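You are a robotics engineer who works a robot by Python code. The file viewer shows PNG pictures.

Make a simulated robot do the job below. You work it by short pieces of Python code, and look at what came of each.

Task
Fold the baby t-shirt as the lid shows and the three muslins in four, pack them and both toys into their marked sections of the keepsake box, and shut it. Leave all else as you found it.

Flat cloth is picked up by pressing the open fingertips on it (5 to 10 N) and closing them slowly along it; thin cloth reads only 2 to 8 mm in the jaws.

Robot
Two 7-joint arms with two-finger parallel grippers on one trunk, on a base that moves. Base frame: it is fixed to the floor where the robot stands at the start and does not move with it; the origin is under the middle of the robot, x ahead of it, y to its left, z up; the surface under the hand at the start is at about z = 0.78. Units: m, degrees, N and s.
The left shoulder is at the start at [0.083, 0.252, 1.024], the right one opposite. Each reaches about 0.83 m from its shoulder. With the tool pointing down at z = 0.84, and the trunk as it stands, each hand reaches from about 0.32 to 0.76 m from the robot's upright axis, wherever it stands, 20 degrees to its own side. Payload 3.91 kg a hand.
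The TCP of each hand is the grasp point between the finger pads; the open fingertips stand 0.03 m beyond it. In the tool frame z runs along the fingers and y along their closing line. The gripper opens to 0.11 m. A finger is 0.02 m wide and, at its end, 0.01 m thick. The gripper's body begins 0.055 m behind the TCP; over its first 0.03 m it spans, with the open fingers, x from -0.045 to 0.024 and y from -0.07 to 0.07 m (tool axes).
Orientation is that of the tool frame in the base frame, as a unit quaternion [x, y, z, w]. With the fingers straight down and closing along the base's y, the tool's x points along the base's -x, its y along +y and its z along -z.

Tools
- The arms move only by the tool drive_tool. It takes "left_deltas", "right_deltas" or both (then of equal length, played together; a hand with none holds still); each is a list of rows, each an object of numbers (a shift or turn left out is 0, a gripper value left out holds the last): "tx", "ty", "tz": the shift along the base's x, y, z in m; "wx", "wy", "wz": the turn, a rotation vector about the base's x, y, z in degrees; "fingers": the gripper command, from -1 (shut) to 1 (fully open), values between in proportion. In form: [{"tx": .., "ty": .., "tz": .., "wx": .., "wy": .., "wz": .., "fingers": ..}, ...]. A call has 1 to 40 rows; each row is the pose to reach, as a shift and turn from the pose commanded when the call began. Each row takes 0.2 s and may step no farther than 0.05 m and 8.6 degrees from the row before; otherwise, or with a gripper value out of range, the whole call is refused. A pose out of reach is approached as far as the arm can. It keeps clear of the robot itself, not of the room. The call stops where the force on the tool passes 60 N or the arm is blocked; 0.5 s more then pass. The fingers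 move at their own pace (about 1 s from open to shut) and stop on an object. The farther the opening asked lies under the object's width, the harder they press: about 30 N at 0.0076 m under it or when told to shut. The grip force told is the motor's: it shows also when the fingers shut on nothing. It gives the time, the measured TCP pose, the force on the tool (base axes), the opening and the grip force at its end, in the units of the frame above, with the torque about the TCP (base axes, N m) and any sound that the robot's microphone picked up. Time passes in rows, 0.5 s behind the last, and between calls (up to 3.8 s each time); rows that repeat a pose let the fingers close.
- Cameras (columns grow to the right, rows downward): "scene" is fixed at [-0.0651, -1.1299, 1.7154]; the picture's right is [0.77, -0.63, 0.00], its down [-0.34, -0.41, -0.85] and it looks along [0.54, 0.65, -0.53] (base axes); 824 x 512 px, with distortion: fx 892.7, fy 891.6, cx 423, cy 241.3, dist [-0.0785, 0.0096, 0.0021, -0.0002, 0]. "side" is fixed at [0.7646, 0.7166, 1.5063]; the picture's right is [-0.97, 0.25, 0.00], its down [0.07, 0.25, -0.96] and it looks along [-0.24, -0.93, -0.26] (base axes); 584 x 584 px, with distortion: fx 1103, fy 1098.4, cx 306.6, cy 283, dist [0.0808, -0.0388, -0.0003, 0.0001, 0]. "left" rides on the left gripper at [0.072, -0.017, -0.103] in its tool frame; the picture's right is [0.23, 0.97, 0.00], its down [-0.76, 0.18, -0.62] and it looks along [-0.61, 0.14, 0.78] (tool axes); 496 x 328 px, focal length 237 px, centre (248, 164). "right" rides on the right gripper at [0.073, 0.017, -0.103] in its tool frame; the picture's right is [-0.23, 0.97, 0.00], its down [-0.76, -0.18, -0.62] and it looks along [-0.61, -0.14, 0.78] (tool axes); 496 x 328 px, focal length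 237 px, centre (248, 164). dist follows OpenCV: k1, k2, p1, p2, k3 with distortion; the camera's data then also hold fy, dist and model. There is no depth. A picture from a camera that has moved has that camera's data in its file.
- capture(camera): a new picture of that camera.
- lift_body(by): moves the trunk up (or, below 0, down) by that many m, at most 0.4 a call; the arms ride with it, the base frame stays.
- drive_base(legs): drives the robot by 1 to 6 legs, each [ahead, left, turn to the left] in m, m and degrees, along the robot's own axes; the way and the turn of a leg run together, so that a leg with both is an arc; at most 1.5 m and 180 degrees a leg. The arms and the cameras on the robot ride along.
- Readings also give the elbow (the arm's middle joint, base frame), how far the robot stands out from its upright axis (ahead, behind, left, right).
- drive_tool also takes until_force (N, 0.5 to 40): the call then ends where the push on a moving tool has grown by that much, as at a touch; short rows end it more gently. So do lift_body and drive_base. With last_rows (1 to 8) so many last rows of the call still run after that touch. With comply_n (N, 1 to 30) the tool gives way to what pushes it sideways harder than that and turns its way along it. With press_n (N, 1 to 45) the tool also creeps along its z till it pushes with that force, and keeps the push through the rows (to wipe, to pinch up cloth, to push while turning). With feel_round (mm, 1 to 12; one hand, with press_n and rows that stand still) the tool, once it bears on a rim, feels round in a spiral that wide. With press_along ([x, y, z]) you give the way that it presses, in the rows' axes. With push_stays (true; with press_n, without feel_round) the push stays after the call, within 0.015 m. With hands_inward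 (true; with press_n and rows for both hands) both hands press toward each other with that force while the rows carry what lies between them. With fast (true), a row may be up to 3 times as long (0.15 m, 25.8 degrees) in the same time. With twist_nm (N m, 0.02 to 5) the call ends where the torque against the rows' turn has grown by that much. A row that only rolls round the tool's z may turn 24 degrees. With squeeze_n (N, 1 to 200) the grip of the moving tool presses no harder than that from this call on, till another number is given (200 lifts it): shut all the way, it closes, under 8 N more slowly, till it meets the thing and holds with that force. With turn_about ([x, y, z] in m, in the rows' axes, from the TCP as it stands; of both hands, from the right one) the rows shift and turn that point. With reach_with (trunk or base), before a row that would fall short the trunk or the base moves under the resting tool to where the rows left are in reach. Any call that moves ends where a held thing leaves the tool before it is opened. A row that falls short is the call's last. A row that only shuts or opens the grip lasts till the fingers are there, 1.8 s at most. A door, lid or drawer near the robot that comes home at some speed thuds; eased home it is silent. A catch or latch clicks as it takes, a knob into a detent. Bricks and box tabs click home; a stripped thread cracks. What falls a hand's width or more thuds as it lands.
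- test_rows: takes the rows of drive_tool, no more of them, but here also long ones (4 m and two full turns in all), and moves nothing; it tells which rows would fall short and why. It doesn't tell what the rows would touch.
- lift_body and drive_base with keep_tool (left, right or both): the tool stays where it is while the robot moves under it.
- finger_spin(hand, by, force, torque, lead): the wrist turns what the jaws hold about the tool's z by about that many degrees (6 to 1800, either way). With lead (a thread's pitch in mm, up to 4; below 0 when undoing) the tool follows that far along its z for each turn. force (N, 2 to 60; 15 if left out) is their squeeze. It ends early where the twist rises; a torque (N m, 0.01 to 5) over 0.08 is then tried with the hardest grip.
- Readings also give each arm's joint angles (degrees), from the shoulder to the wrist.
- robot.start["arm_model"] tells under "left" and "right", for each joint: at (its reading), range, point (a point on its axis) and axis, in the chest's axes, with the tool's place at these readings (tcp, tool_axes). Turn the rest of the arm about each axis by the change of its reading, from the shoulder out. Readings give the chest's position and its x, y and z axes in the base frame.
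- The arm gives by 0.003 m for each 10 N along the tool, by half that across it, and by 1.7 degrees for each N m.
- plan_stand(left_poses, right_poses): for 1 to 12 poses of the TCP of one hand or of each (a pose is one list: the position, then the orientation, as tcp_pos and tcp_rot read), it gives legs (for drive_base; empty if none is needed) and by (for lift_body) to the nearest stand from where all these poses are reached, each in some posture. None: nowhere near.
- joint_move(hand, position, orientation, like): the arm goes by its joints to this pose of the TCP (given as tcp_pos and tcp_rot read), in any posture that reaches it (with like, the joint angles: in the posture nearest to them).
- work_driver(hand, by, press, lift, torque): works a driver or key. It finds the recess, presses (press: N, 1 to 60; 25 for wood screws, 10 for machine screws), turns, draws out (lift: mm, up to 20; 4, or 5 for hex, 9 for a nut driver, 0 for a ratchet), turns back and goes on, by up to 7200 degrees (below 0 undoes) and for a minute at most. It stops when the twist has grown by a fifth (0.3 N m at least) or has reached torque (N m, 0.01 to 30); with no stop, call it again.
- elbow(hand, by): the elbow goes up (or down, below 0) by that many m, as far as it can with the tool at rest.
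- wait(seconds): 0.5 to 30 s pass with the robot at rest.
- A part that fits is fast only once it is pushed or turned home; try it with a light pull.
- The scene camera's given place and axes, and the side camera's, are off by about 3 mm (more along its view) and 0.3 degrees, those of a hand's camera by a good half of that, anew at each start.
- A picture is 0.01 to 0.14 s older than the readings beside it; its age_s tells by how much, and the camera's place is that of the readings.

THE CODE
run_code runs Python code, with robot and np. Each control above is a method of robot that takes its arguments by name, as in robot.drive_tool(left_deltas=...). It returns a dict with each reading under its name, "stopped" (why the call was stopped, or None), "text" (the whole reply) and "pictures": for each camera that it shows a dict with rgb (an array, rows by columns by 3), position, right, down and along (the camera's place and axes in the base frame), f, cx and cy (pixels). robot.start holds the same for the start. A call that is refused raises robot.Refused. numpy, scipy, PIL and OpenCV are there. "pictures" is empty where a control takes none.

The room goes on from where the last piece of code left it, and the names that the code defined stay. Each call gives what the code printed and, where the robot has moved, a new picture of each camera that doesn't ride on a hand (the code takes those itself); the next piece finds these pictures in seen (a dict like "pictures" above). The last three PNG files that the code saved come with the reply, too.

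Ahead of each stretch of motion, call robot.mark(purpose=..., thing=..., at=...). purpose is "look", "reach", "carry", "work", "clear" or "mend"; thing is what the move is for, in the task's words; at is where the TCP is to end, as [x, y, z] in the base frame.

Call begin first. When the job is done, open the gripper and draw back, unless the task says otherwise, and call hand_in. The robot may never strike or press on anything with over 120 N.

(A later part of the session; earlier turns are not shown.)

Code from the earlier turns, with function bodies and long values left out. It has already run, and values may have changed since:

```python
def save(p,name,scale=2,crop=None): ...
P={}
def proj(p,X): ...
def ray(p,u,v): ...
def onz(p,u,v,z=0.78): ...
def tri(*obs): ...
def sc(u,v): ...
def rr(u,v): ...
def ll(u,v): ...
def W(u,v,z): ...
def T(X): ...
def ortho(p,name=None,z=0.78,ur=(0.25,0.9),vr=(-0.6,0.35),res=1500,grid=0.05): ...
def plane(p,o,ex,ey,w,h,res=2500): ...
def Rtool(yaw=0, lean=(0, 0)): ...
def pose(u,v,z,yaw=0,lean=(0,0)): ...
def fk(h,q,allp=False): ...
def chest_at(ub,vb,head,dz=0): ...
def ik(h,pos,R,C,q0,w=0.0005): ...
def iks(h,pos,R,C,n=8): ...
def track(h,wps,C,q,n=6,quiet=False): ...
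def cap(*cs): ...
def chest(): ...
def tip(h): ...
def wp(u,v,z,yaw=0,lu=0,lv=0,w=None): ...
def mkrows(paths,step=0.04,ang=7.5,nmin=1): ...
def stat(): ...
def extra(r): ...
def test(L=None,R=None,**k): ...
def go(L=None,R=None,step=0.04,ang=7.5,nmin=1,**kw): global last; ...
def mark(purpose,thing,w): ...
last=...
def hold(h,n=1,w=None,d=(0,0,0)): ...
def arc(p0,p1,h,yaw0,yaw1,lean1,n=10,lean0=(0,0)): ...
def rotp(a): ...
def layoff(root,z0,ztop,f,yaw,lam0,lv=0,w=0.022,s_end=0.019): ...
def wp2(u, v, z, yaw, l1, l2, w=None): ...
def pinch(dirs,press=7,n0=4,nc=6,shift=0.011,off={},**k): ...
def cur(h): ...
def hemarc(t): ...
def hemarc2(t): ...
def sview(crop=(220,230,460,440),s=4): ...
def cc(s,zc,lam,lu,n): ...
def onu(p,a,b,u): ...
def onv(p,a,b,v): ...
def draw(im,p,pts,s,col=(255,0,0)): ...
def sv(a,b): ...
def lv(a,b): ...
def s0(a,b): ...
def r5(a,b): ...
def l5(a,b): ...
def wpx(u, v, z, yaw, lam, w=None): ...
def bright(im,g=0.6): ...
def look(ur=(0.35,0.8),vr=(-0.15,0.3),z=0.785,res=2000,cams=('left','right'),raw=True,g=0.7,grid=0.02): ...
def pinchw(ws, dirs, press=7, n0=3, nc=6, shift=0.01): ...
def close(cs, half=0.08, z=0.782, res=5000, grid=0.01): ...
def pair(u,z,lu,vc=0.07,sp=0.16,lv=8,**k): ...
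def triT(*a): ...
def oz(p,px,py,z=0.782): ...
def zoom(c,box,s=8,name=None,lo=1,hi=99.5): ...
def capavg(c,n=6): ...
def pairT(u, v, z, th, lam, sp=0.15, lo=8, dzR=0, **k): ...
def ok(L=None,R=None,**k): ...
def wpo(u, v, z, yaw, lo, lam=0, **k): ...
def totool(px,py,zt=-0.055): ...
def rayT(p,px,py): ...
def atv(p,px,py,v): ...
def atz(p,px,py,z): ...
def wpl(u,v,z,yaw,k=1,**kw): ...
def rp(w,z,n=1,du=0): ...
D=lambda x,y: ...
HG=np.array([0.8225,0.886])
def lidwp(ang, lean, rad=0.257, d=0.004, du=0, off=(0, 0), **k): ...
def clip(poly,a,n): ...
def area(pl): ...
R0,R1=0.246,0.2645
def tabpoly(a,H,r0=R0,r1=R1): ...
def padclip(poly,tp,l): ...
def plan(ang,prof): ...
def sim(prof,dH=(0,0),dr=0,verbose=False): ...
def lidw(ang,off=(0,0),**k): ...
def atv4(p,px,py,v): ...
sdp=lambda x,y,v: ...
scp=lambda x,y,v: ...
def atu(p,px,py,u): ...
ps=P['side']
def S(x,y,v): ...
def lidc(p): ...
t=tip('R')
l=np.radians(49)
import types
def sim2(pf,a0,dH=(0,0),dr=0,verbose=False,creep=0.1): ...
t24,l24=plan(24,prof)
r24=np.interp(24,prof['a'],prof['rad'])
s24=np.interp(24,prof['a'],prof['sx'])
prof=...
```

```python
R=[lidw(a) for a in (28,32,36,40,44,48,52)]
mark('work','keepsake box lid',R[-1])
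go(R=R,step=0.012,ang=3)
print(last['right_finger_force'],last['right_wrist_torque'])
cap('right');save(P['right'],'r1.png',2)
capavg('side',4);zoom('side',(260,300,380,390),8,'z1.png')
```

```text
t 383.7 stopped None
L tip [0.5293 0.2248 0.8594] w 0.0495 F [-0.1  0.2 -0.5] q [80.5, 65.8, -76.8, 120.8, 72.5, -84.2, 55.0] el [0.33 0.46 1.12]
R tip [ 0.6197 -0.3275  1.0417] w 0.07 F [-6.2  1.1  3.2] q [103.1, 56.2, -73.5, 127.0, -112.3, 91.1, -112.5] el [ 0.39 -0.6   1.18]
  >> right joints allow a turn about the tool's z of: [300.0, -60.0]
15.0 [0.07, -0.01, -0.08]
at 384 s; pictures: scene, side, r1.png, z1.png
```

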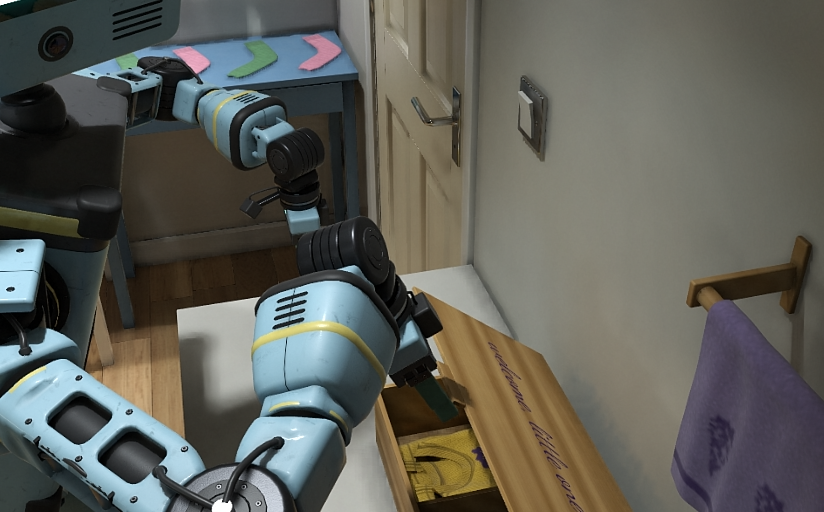

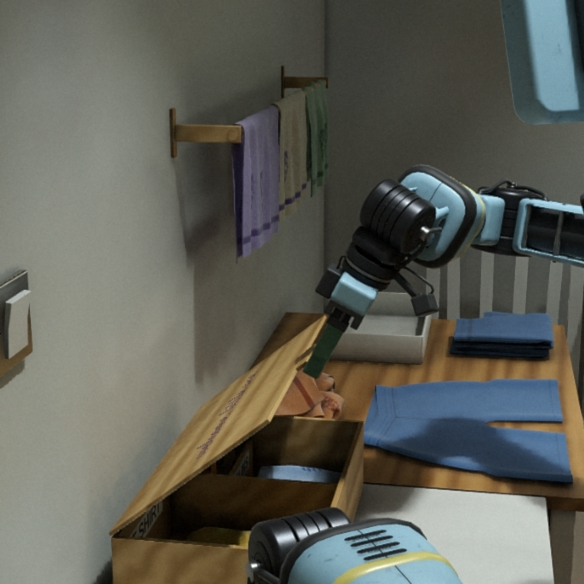

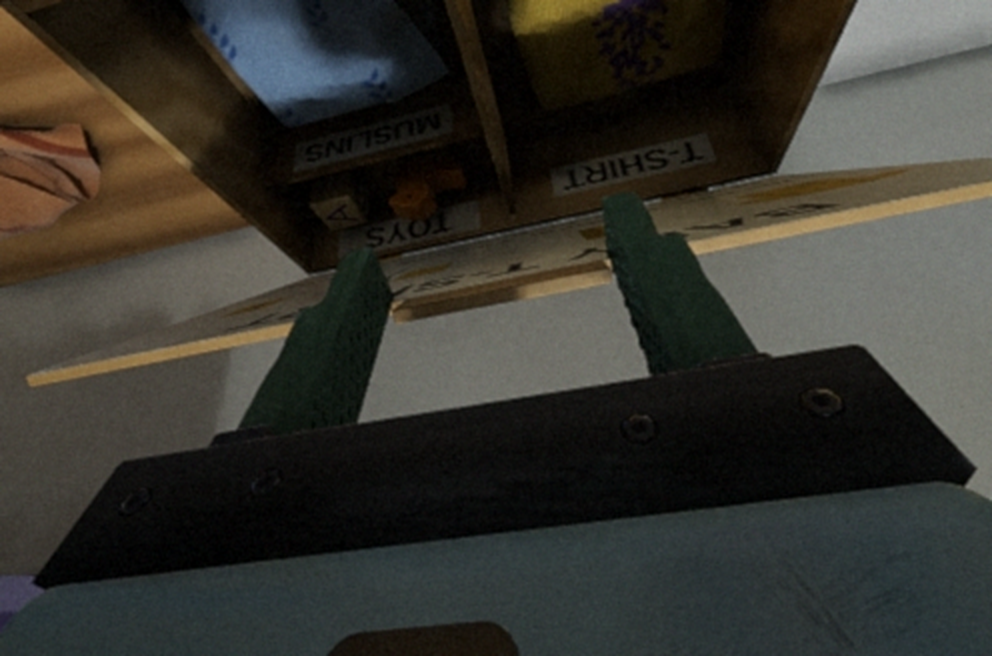

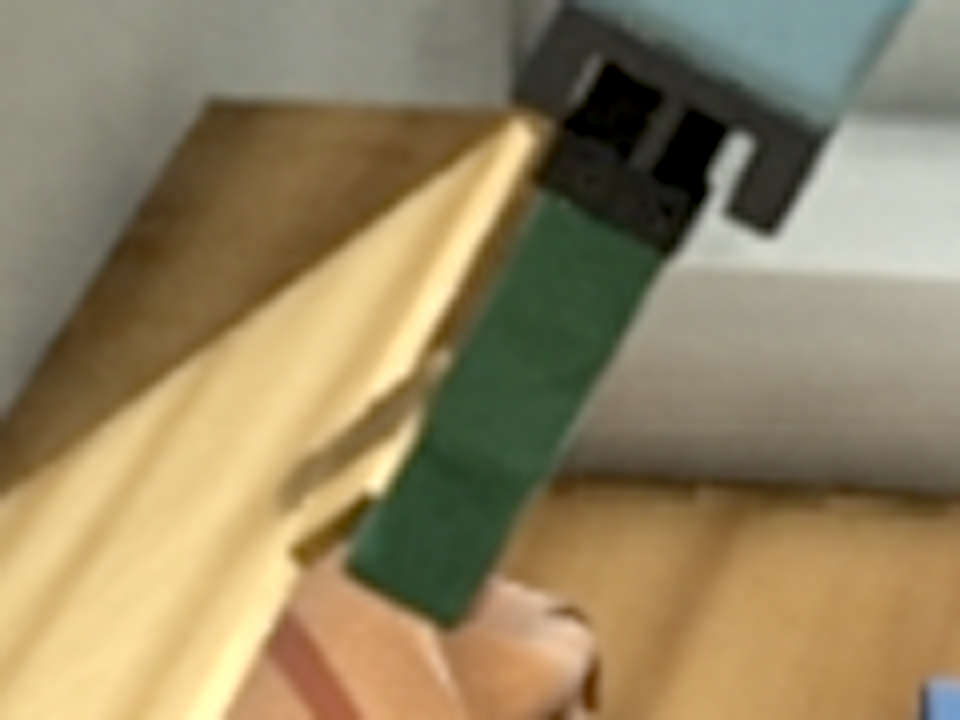

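```python
prof=dict(a=[24,40,52,60,90,95],lean=[float(np.degrees(l24)),33,27.6,24,22,22],rad=[float(r24),.256,.256,.2568,.259,.2593],sx=[float(s24),0,0,0,0,0],d=0.003)
VT=-0.3268
R=[lidw(a) for a in (56,60,64,68,72,76,80)]
mark('work','keepsake box lid',R[-1])
go(R=R,step=0.012,ang=3)
print(last['right_finger_force'],last['right_wrist_torque'])
cap('right');save(P['right'],'r1.png',2)
capavg('side',4);zoom('side',(300,380,420,470),8,'z1.png')
```

```text
t 387.0 stopped None
L tip [0.5298 0.2248 0.8593] w 0.0495 F [-0.   0.1 -0.4] q [80.6, 65.8, -76.7, 120.8, 72.5, -84.2, 55.0] el [0.33 0.46 1.12]
R tip [ 0.5714 -0.327   0.9251] w 0.07 F [-2.1  1.6 -1.5] q [90.8, 59.5, -82.0, 133.0, -124.9, 83.7, -106.3] el [ 0.37 -0.61  1.13]
  >> right joints allow a turn about the tool's z of: [310.0, -70.0]
15.4 [-0.04, 0.09, 0.01]
at 387 s; pictures: scene, side, r1.png, z1.png
```

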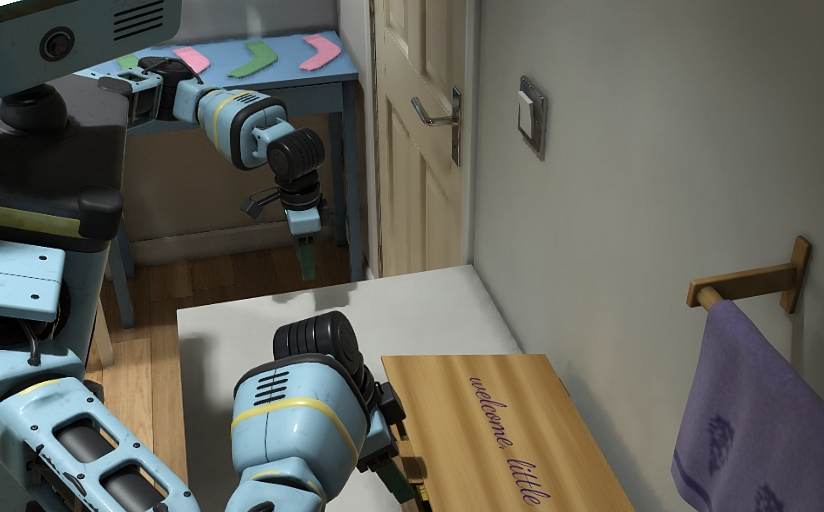

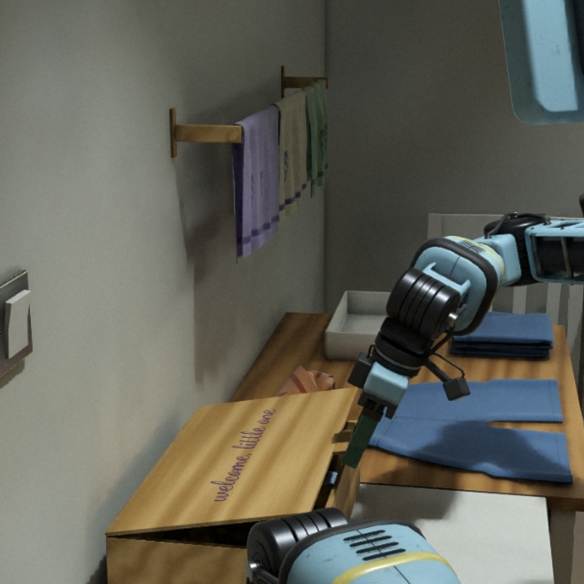

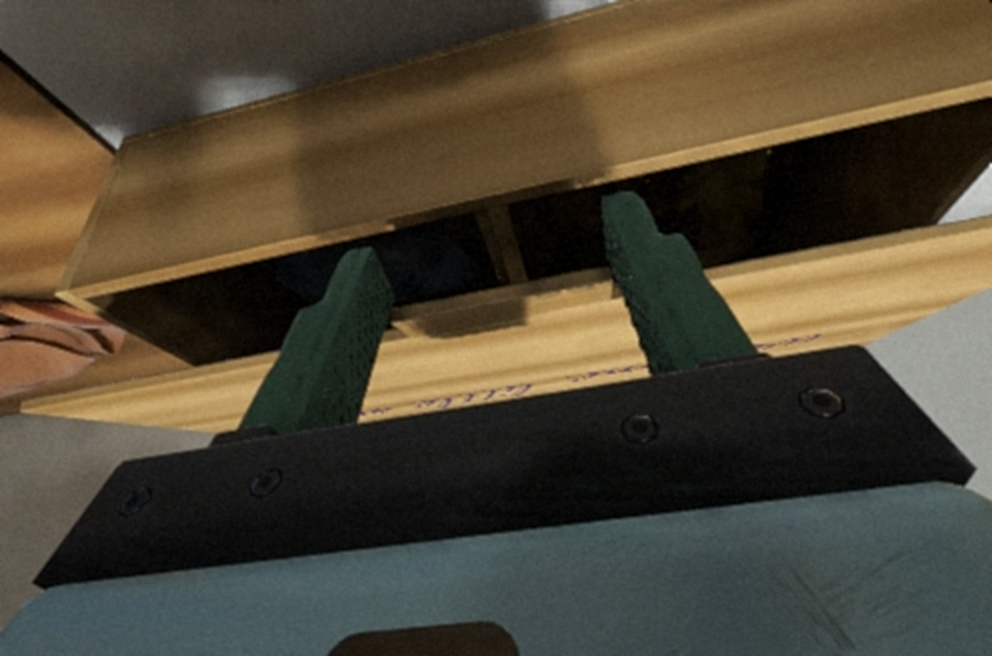

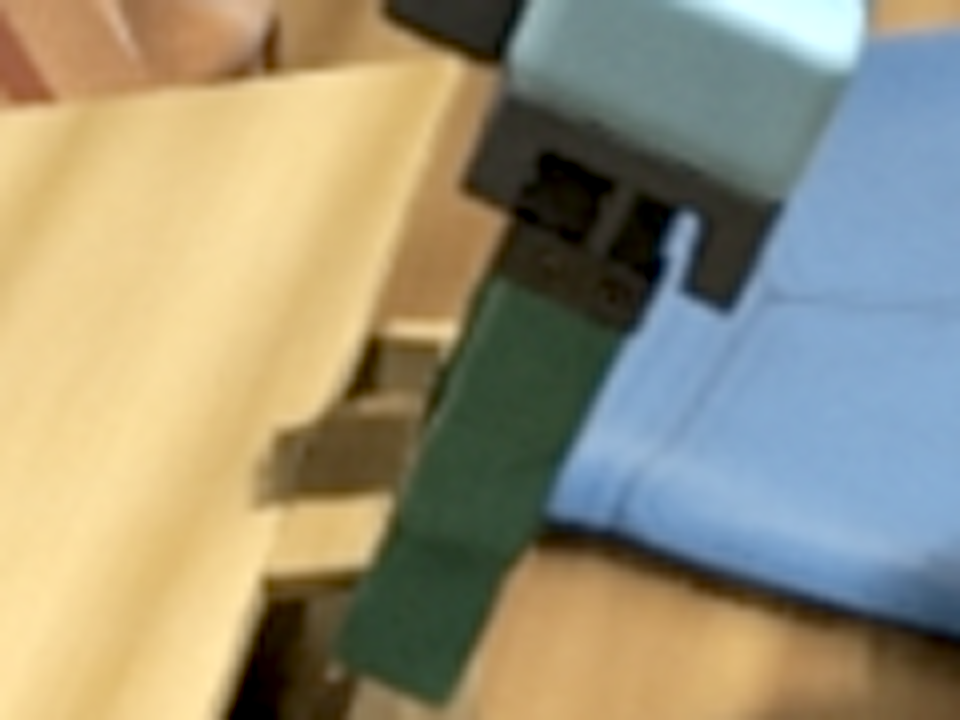

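```python
r80=float(np.interp(80,prof['a'],prof['rad']));l80=float(np.interp(80,prof['a'],prof['lean']))
prof=dict(a=[80,92.5,96],lean=[l80,22,22],rad=[r80,.2608,.2618],sx=[0,0,0],d=0.003)
R=[lidw(a) for a in (83,86,88,90,91.5,93,94.5)]
mark('work','keepsake box lid',lidw(92.5))
go(R=R,step=0.008,ang=3,until_force=6)
print(last['right_finger_force'],last['right_wrist_torque'])
cap('right');save(P['right'],'r1.png',2)
capavg('side',4);zoom('side',(90,400,420,584),3,'z1.png')
```

```text
t 390.0 stopped stopped in row 11 (right hand): the force on the tool changed by as much as was asked; the commanded pose now lies on the row's line, as far along as the tool got
L tip [0.5302 0.2246 0.8588] w 0.0495 F [-0.   0.1 -0.4] q [80.5, 65.8, -76.8, 120.8, 72.5, -84.2, 55.0] el [0.33 0.46 1.12]
R tip [ 0.5654 -0.327   0.874 ] w 0.0697 F [ 2.8 -0.3 -0.8] q [84.8, 58.8, -85.3, 130.9, -132.8, 79.6, -105.0] el [ 0.36 -0.61  1.11]
  >> right joints allow a turn about the tool's z of: [320.0, -70.0]
  >> stopped in row 11 (right hand): the force on the tool changed by as much as was asked; the commanded pose now lies on the row's line, as far along as the tool got
15.2 [-0.12, 0.02, -0.01]
at 390 s; pictures: scene, side, r1.png, z1.png
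```

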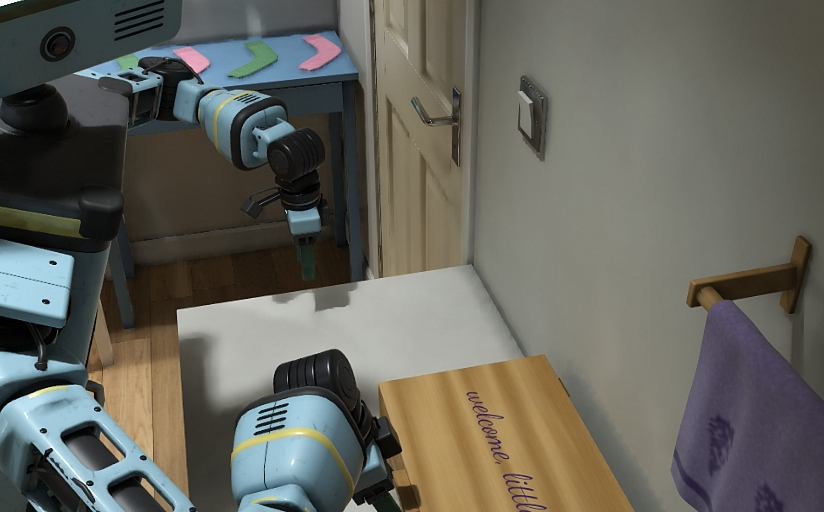

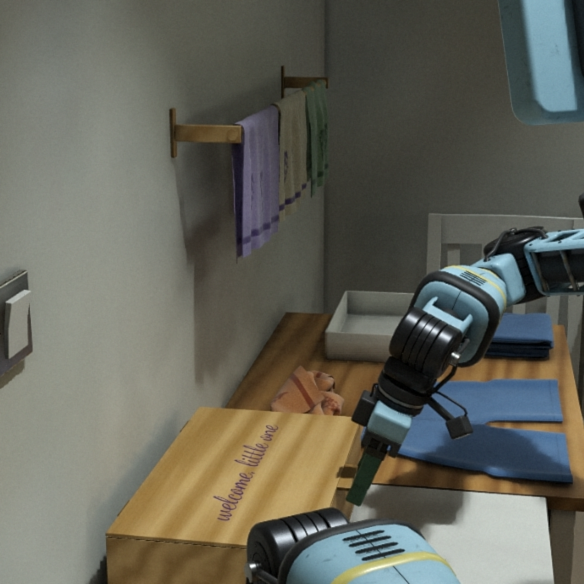

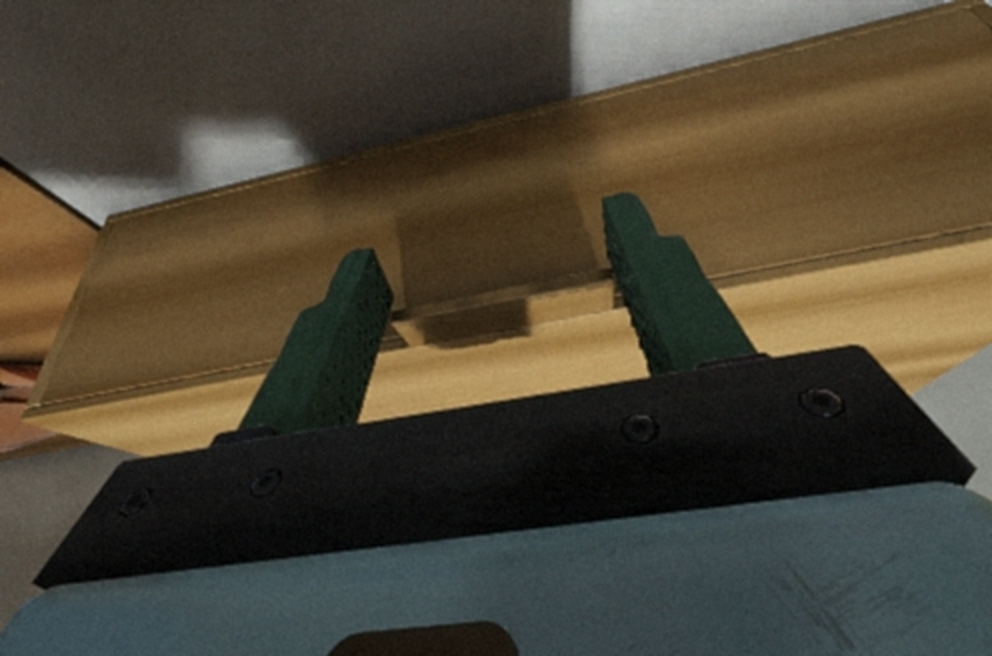

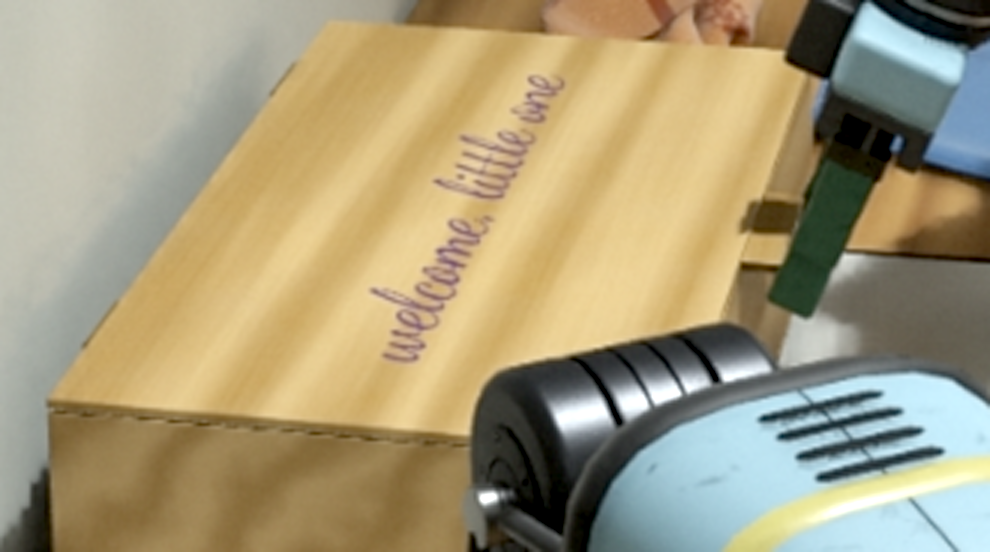

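```python
R=[hold('R',1,w=0.092),wp(0.553,VT,0.890,0,-20,0,w=0.095),wp(0.540,VT,0.935,0,-13,0,w=0.10),wp(0.520,VT,0.99,0,-4,0,w=0.10)]
good=ok(None,R);print(good)
if good:
    mark('clear','keepsake box lid',R[-1])
    go(R=R,step=0.025,squeeze_n=200)
    cap('right','left');save(P['right'],'r1.png',2);save(P['left'],'l1.png',2)
    capavg('side',4);zoom('side',(90,390,420,584),3,'z1.png')
```

```text
True
t 392.1 stopped None
L tip [0.5302 0.2247 0.8588] w 0.0495 F [-0.1  0.2 -0.5] q [80.5, 65.8, -76.8, 120.8, 72.5, -84.2, 55.0] el [0.33 0.46 1.12]
R tip [ 0.518  -0.3264  0.9907] w 0.1008 F [ 0.1 -0.  -0.1] q [98.7, 58.1, -73.6, 130.9, -93.8, 97.4, -108.6] el [ 0.38 -0.61  1.16]
  >> right joints allow a turn about the tool's z of: [280.0, -60.0]
at 392 s; pictures: scene, side, r1.png, l1.png, z1.png
```

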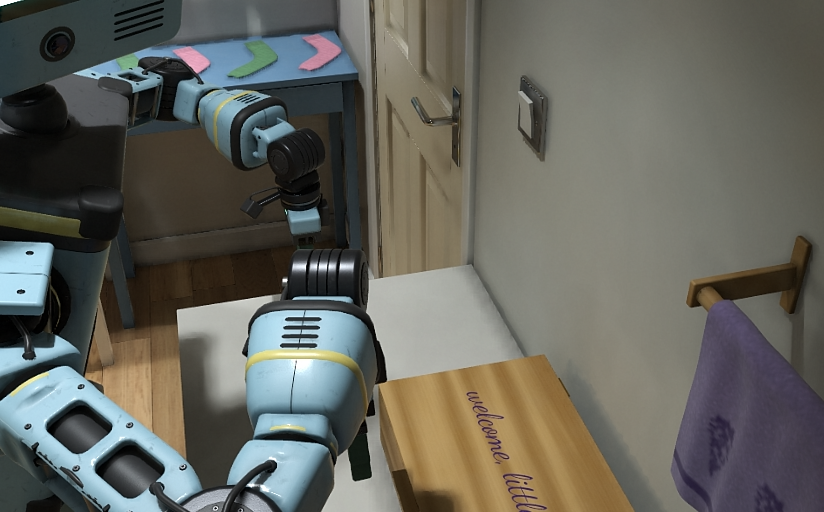

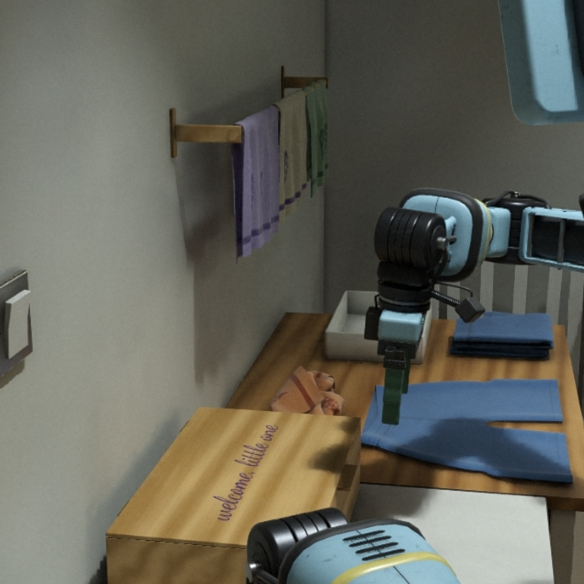

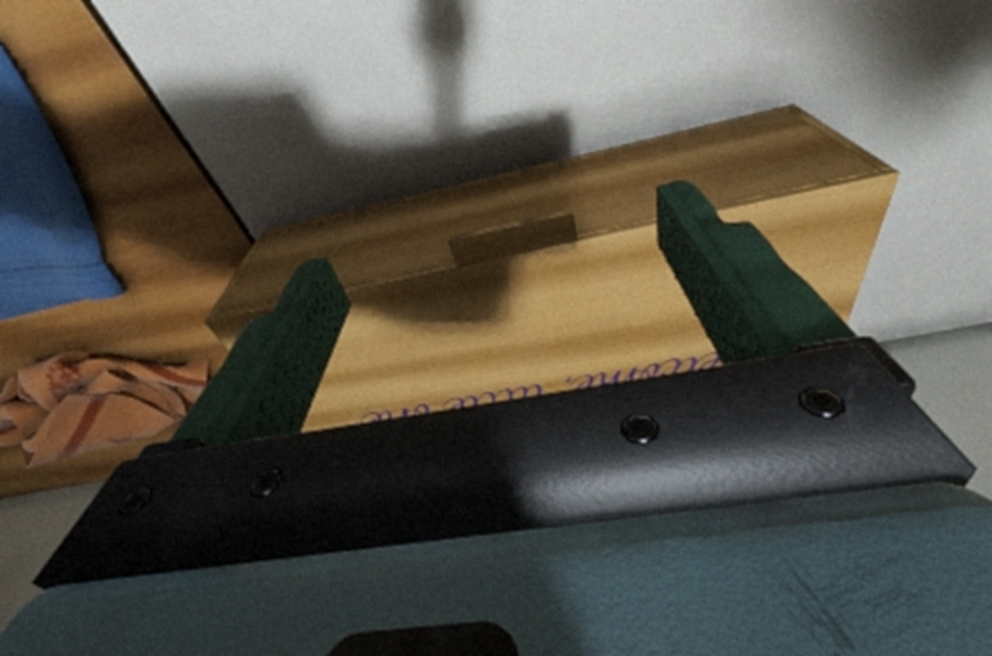

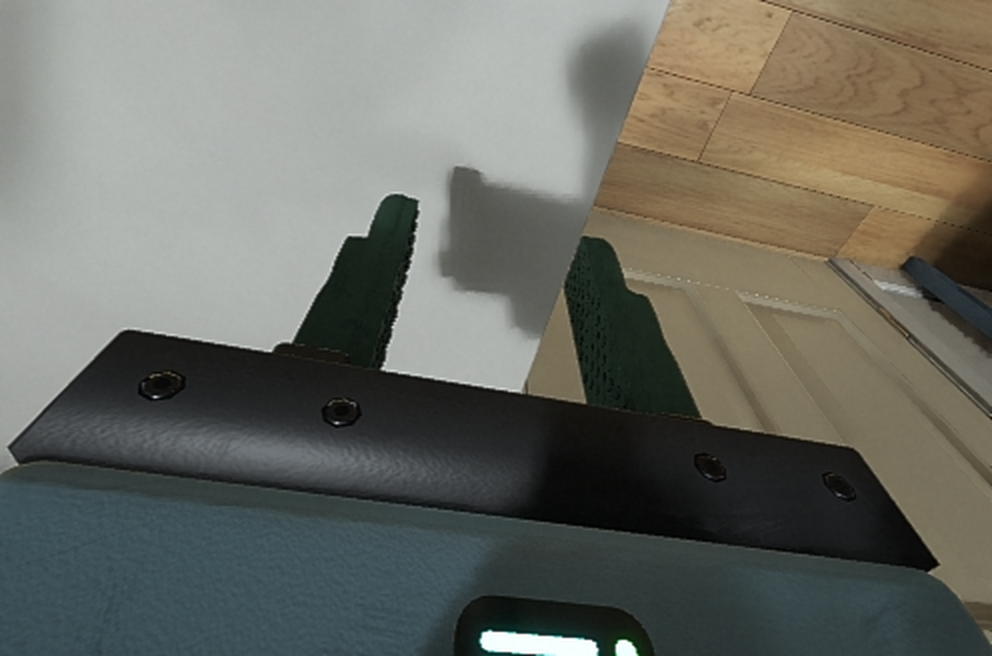

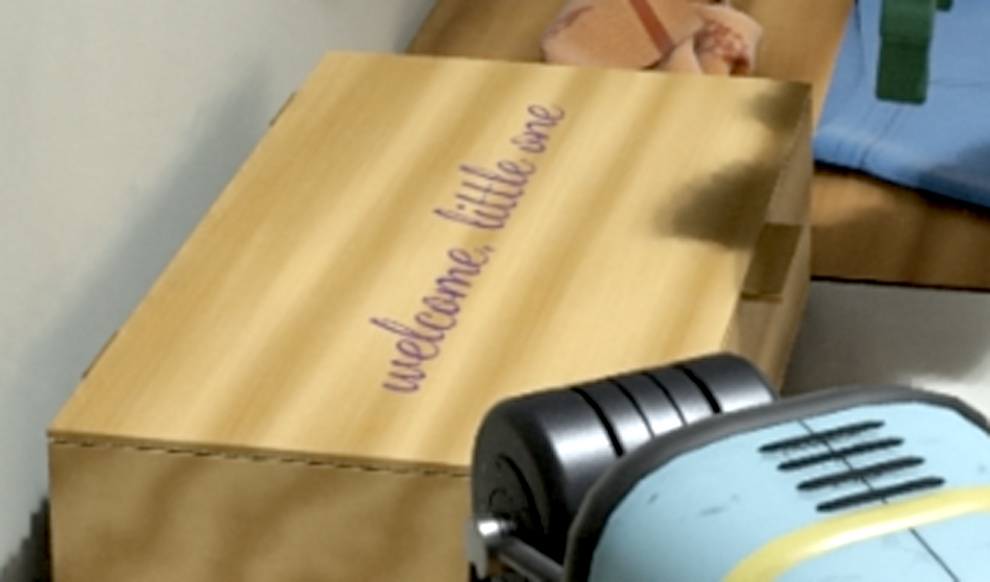

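```python
from PIL import Image
capavg('scene',2)
for c in ('scene','side'):
    a=np.asarray(robot.start['pictures'][c]['rgb']).astype(np.uint8);b=np.asarray(robot.capture(camera=c)['pictures'][c]['rgb']).astype(np.uint8)
    Image.fromarray(np.concatenate([a,b],1)).save(f'cmp_{c}.png')
```

```text
at 392 s; pictures: cmp_scene.png, cmp_side.png
```

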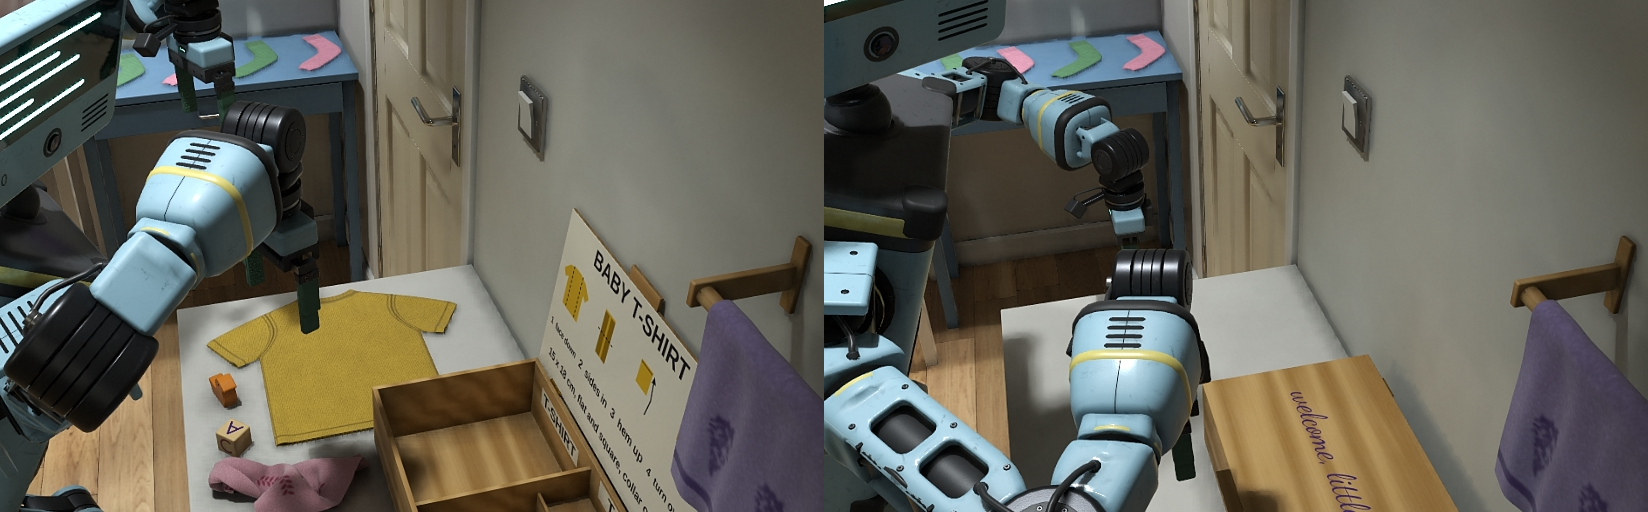

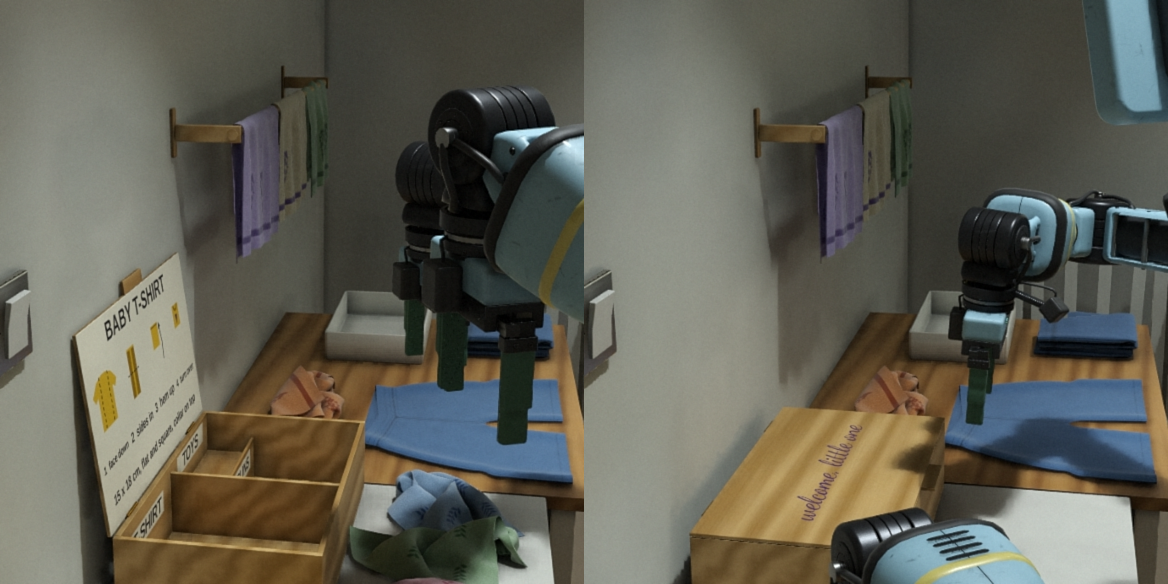

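Request:
hand_in()

```text
Handed in.
```

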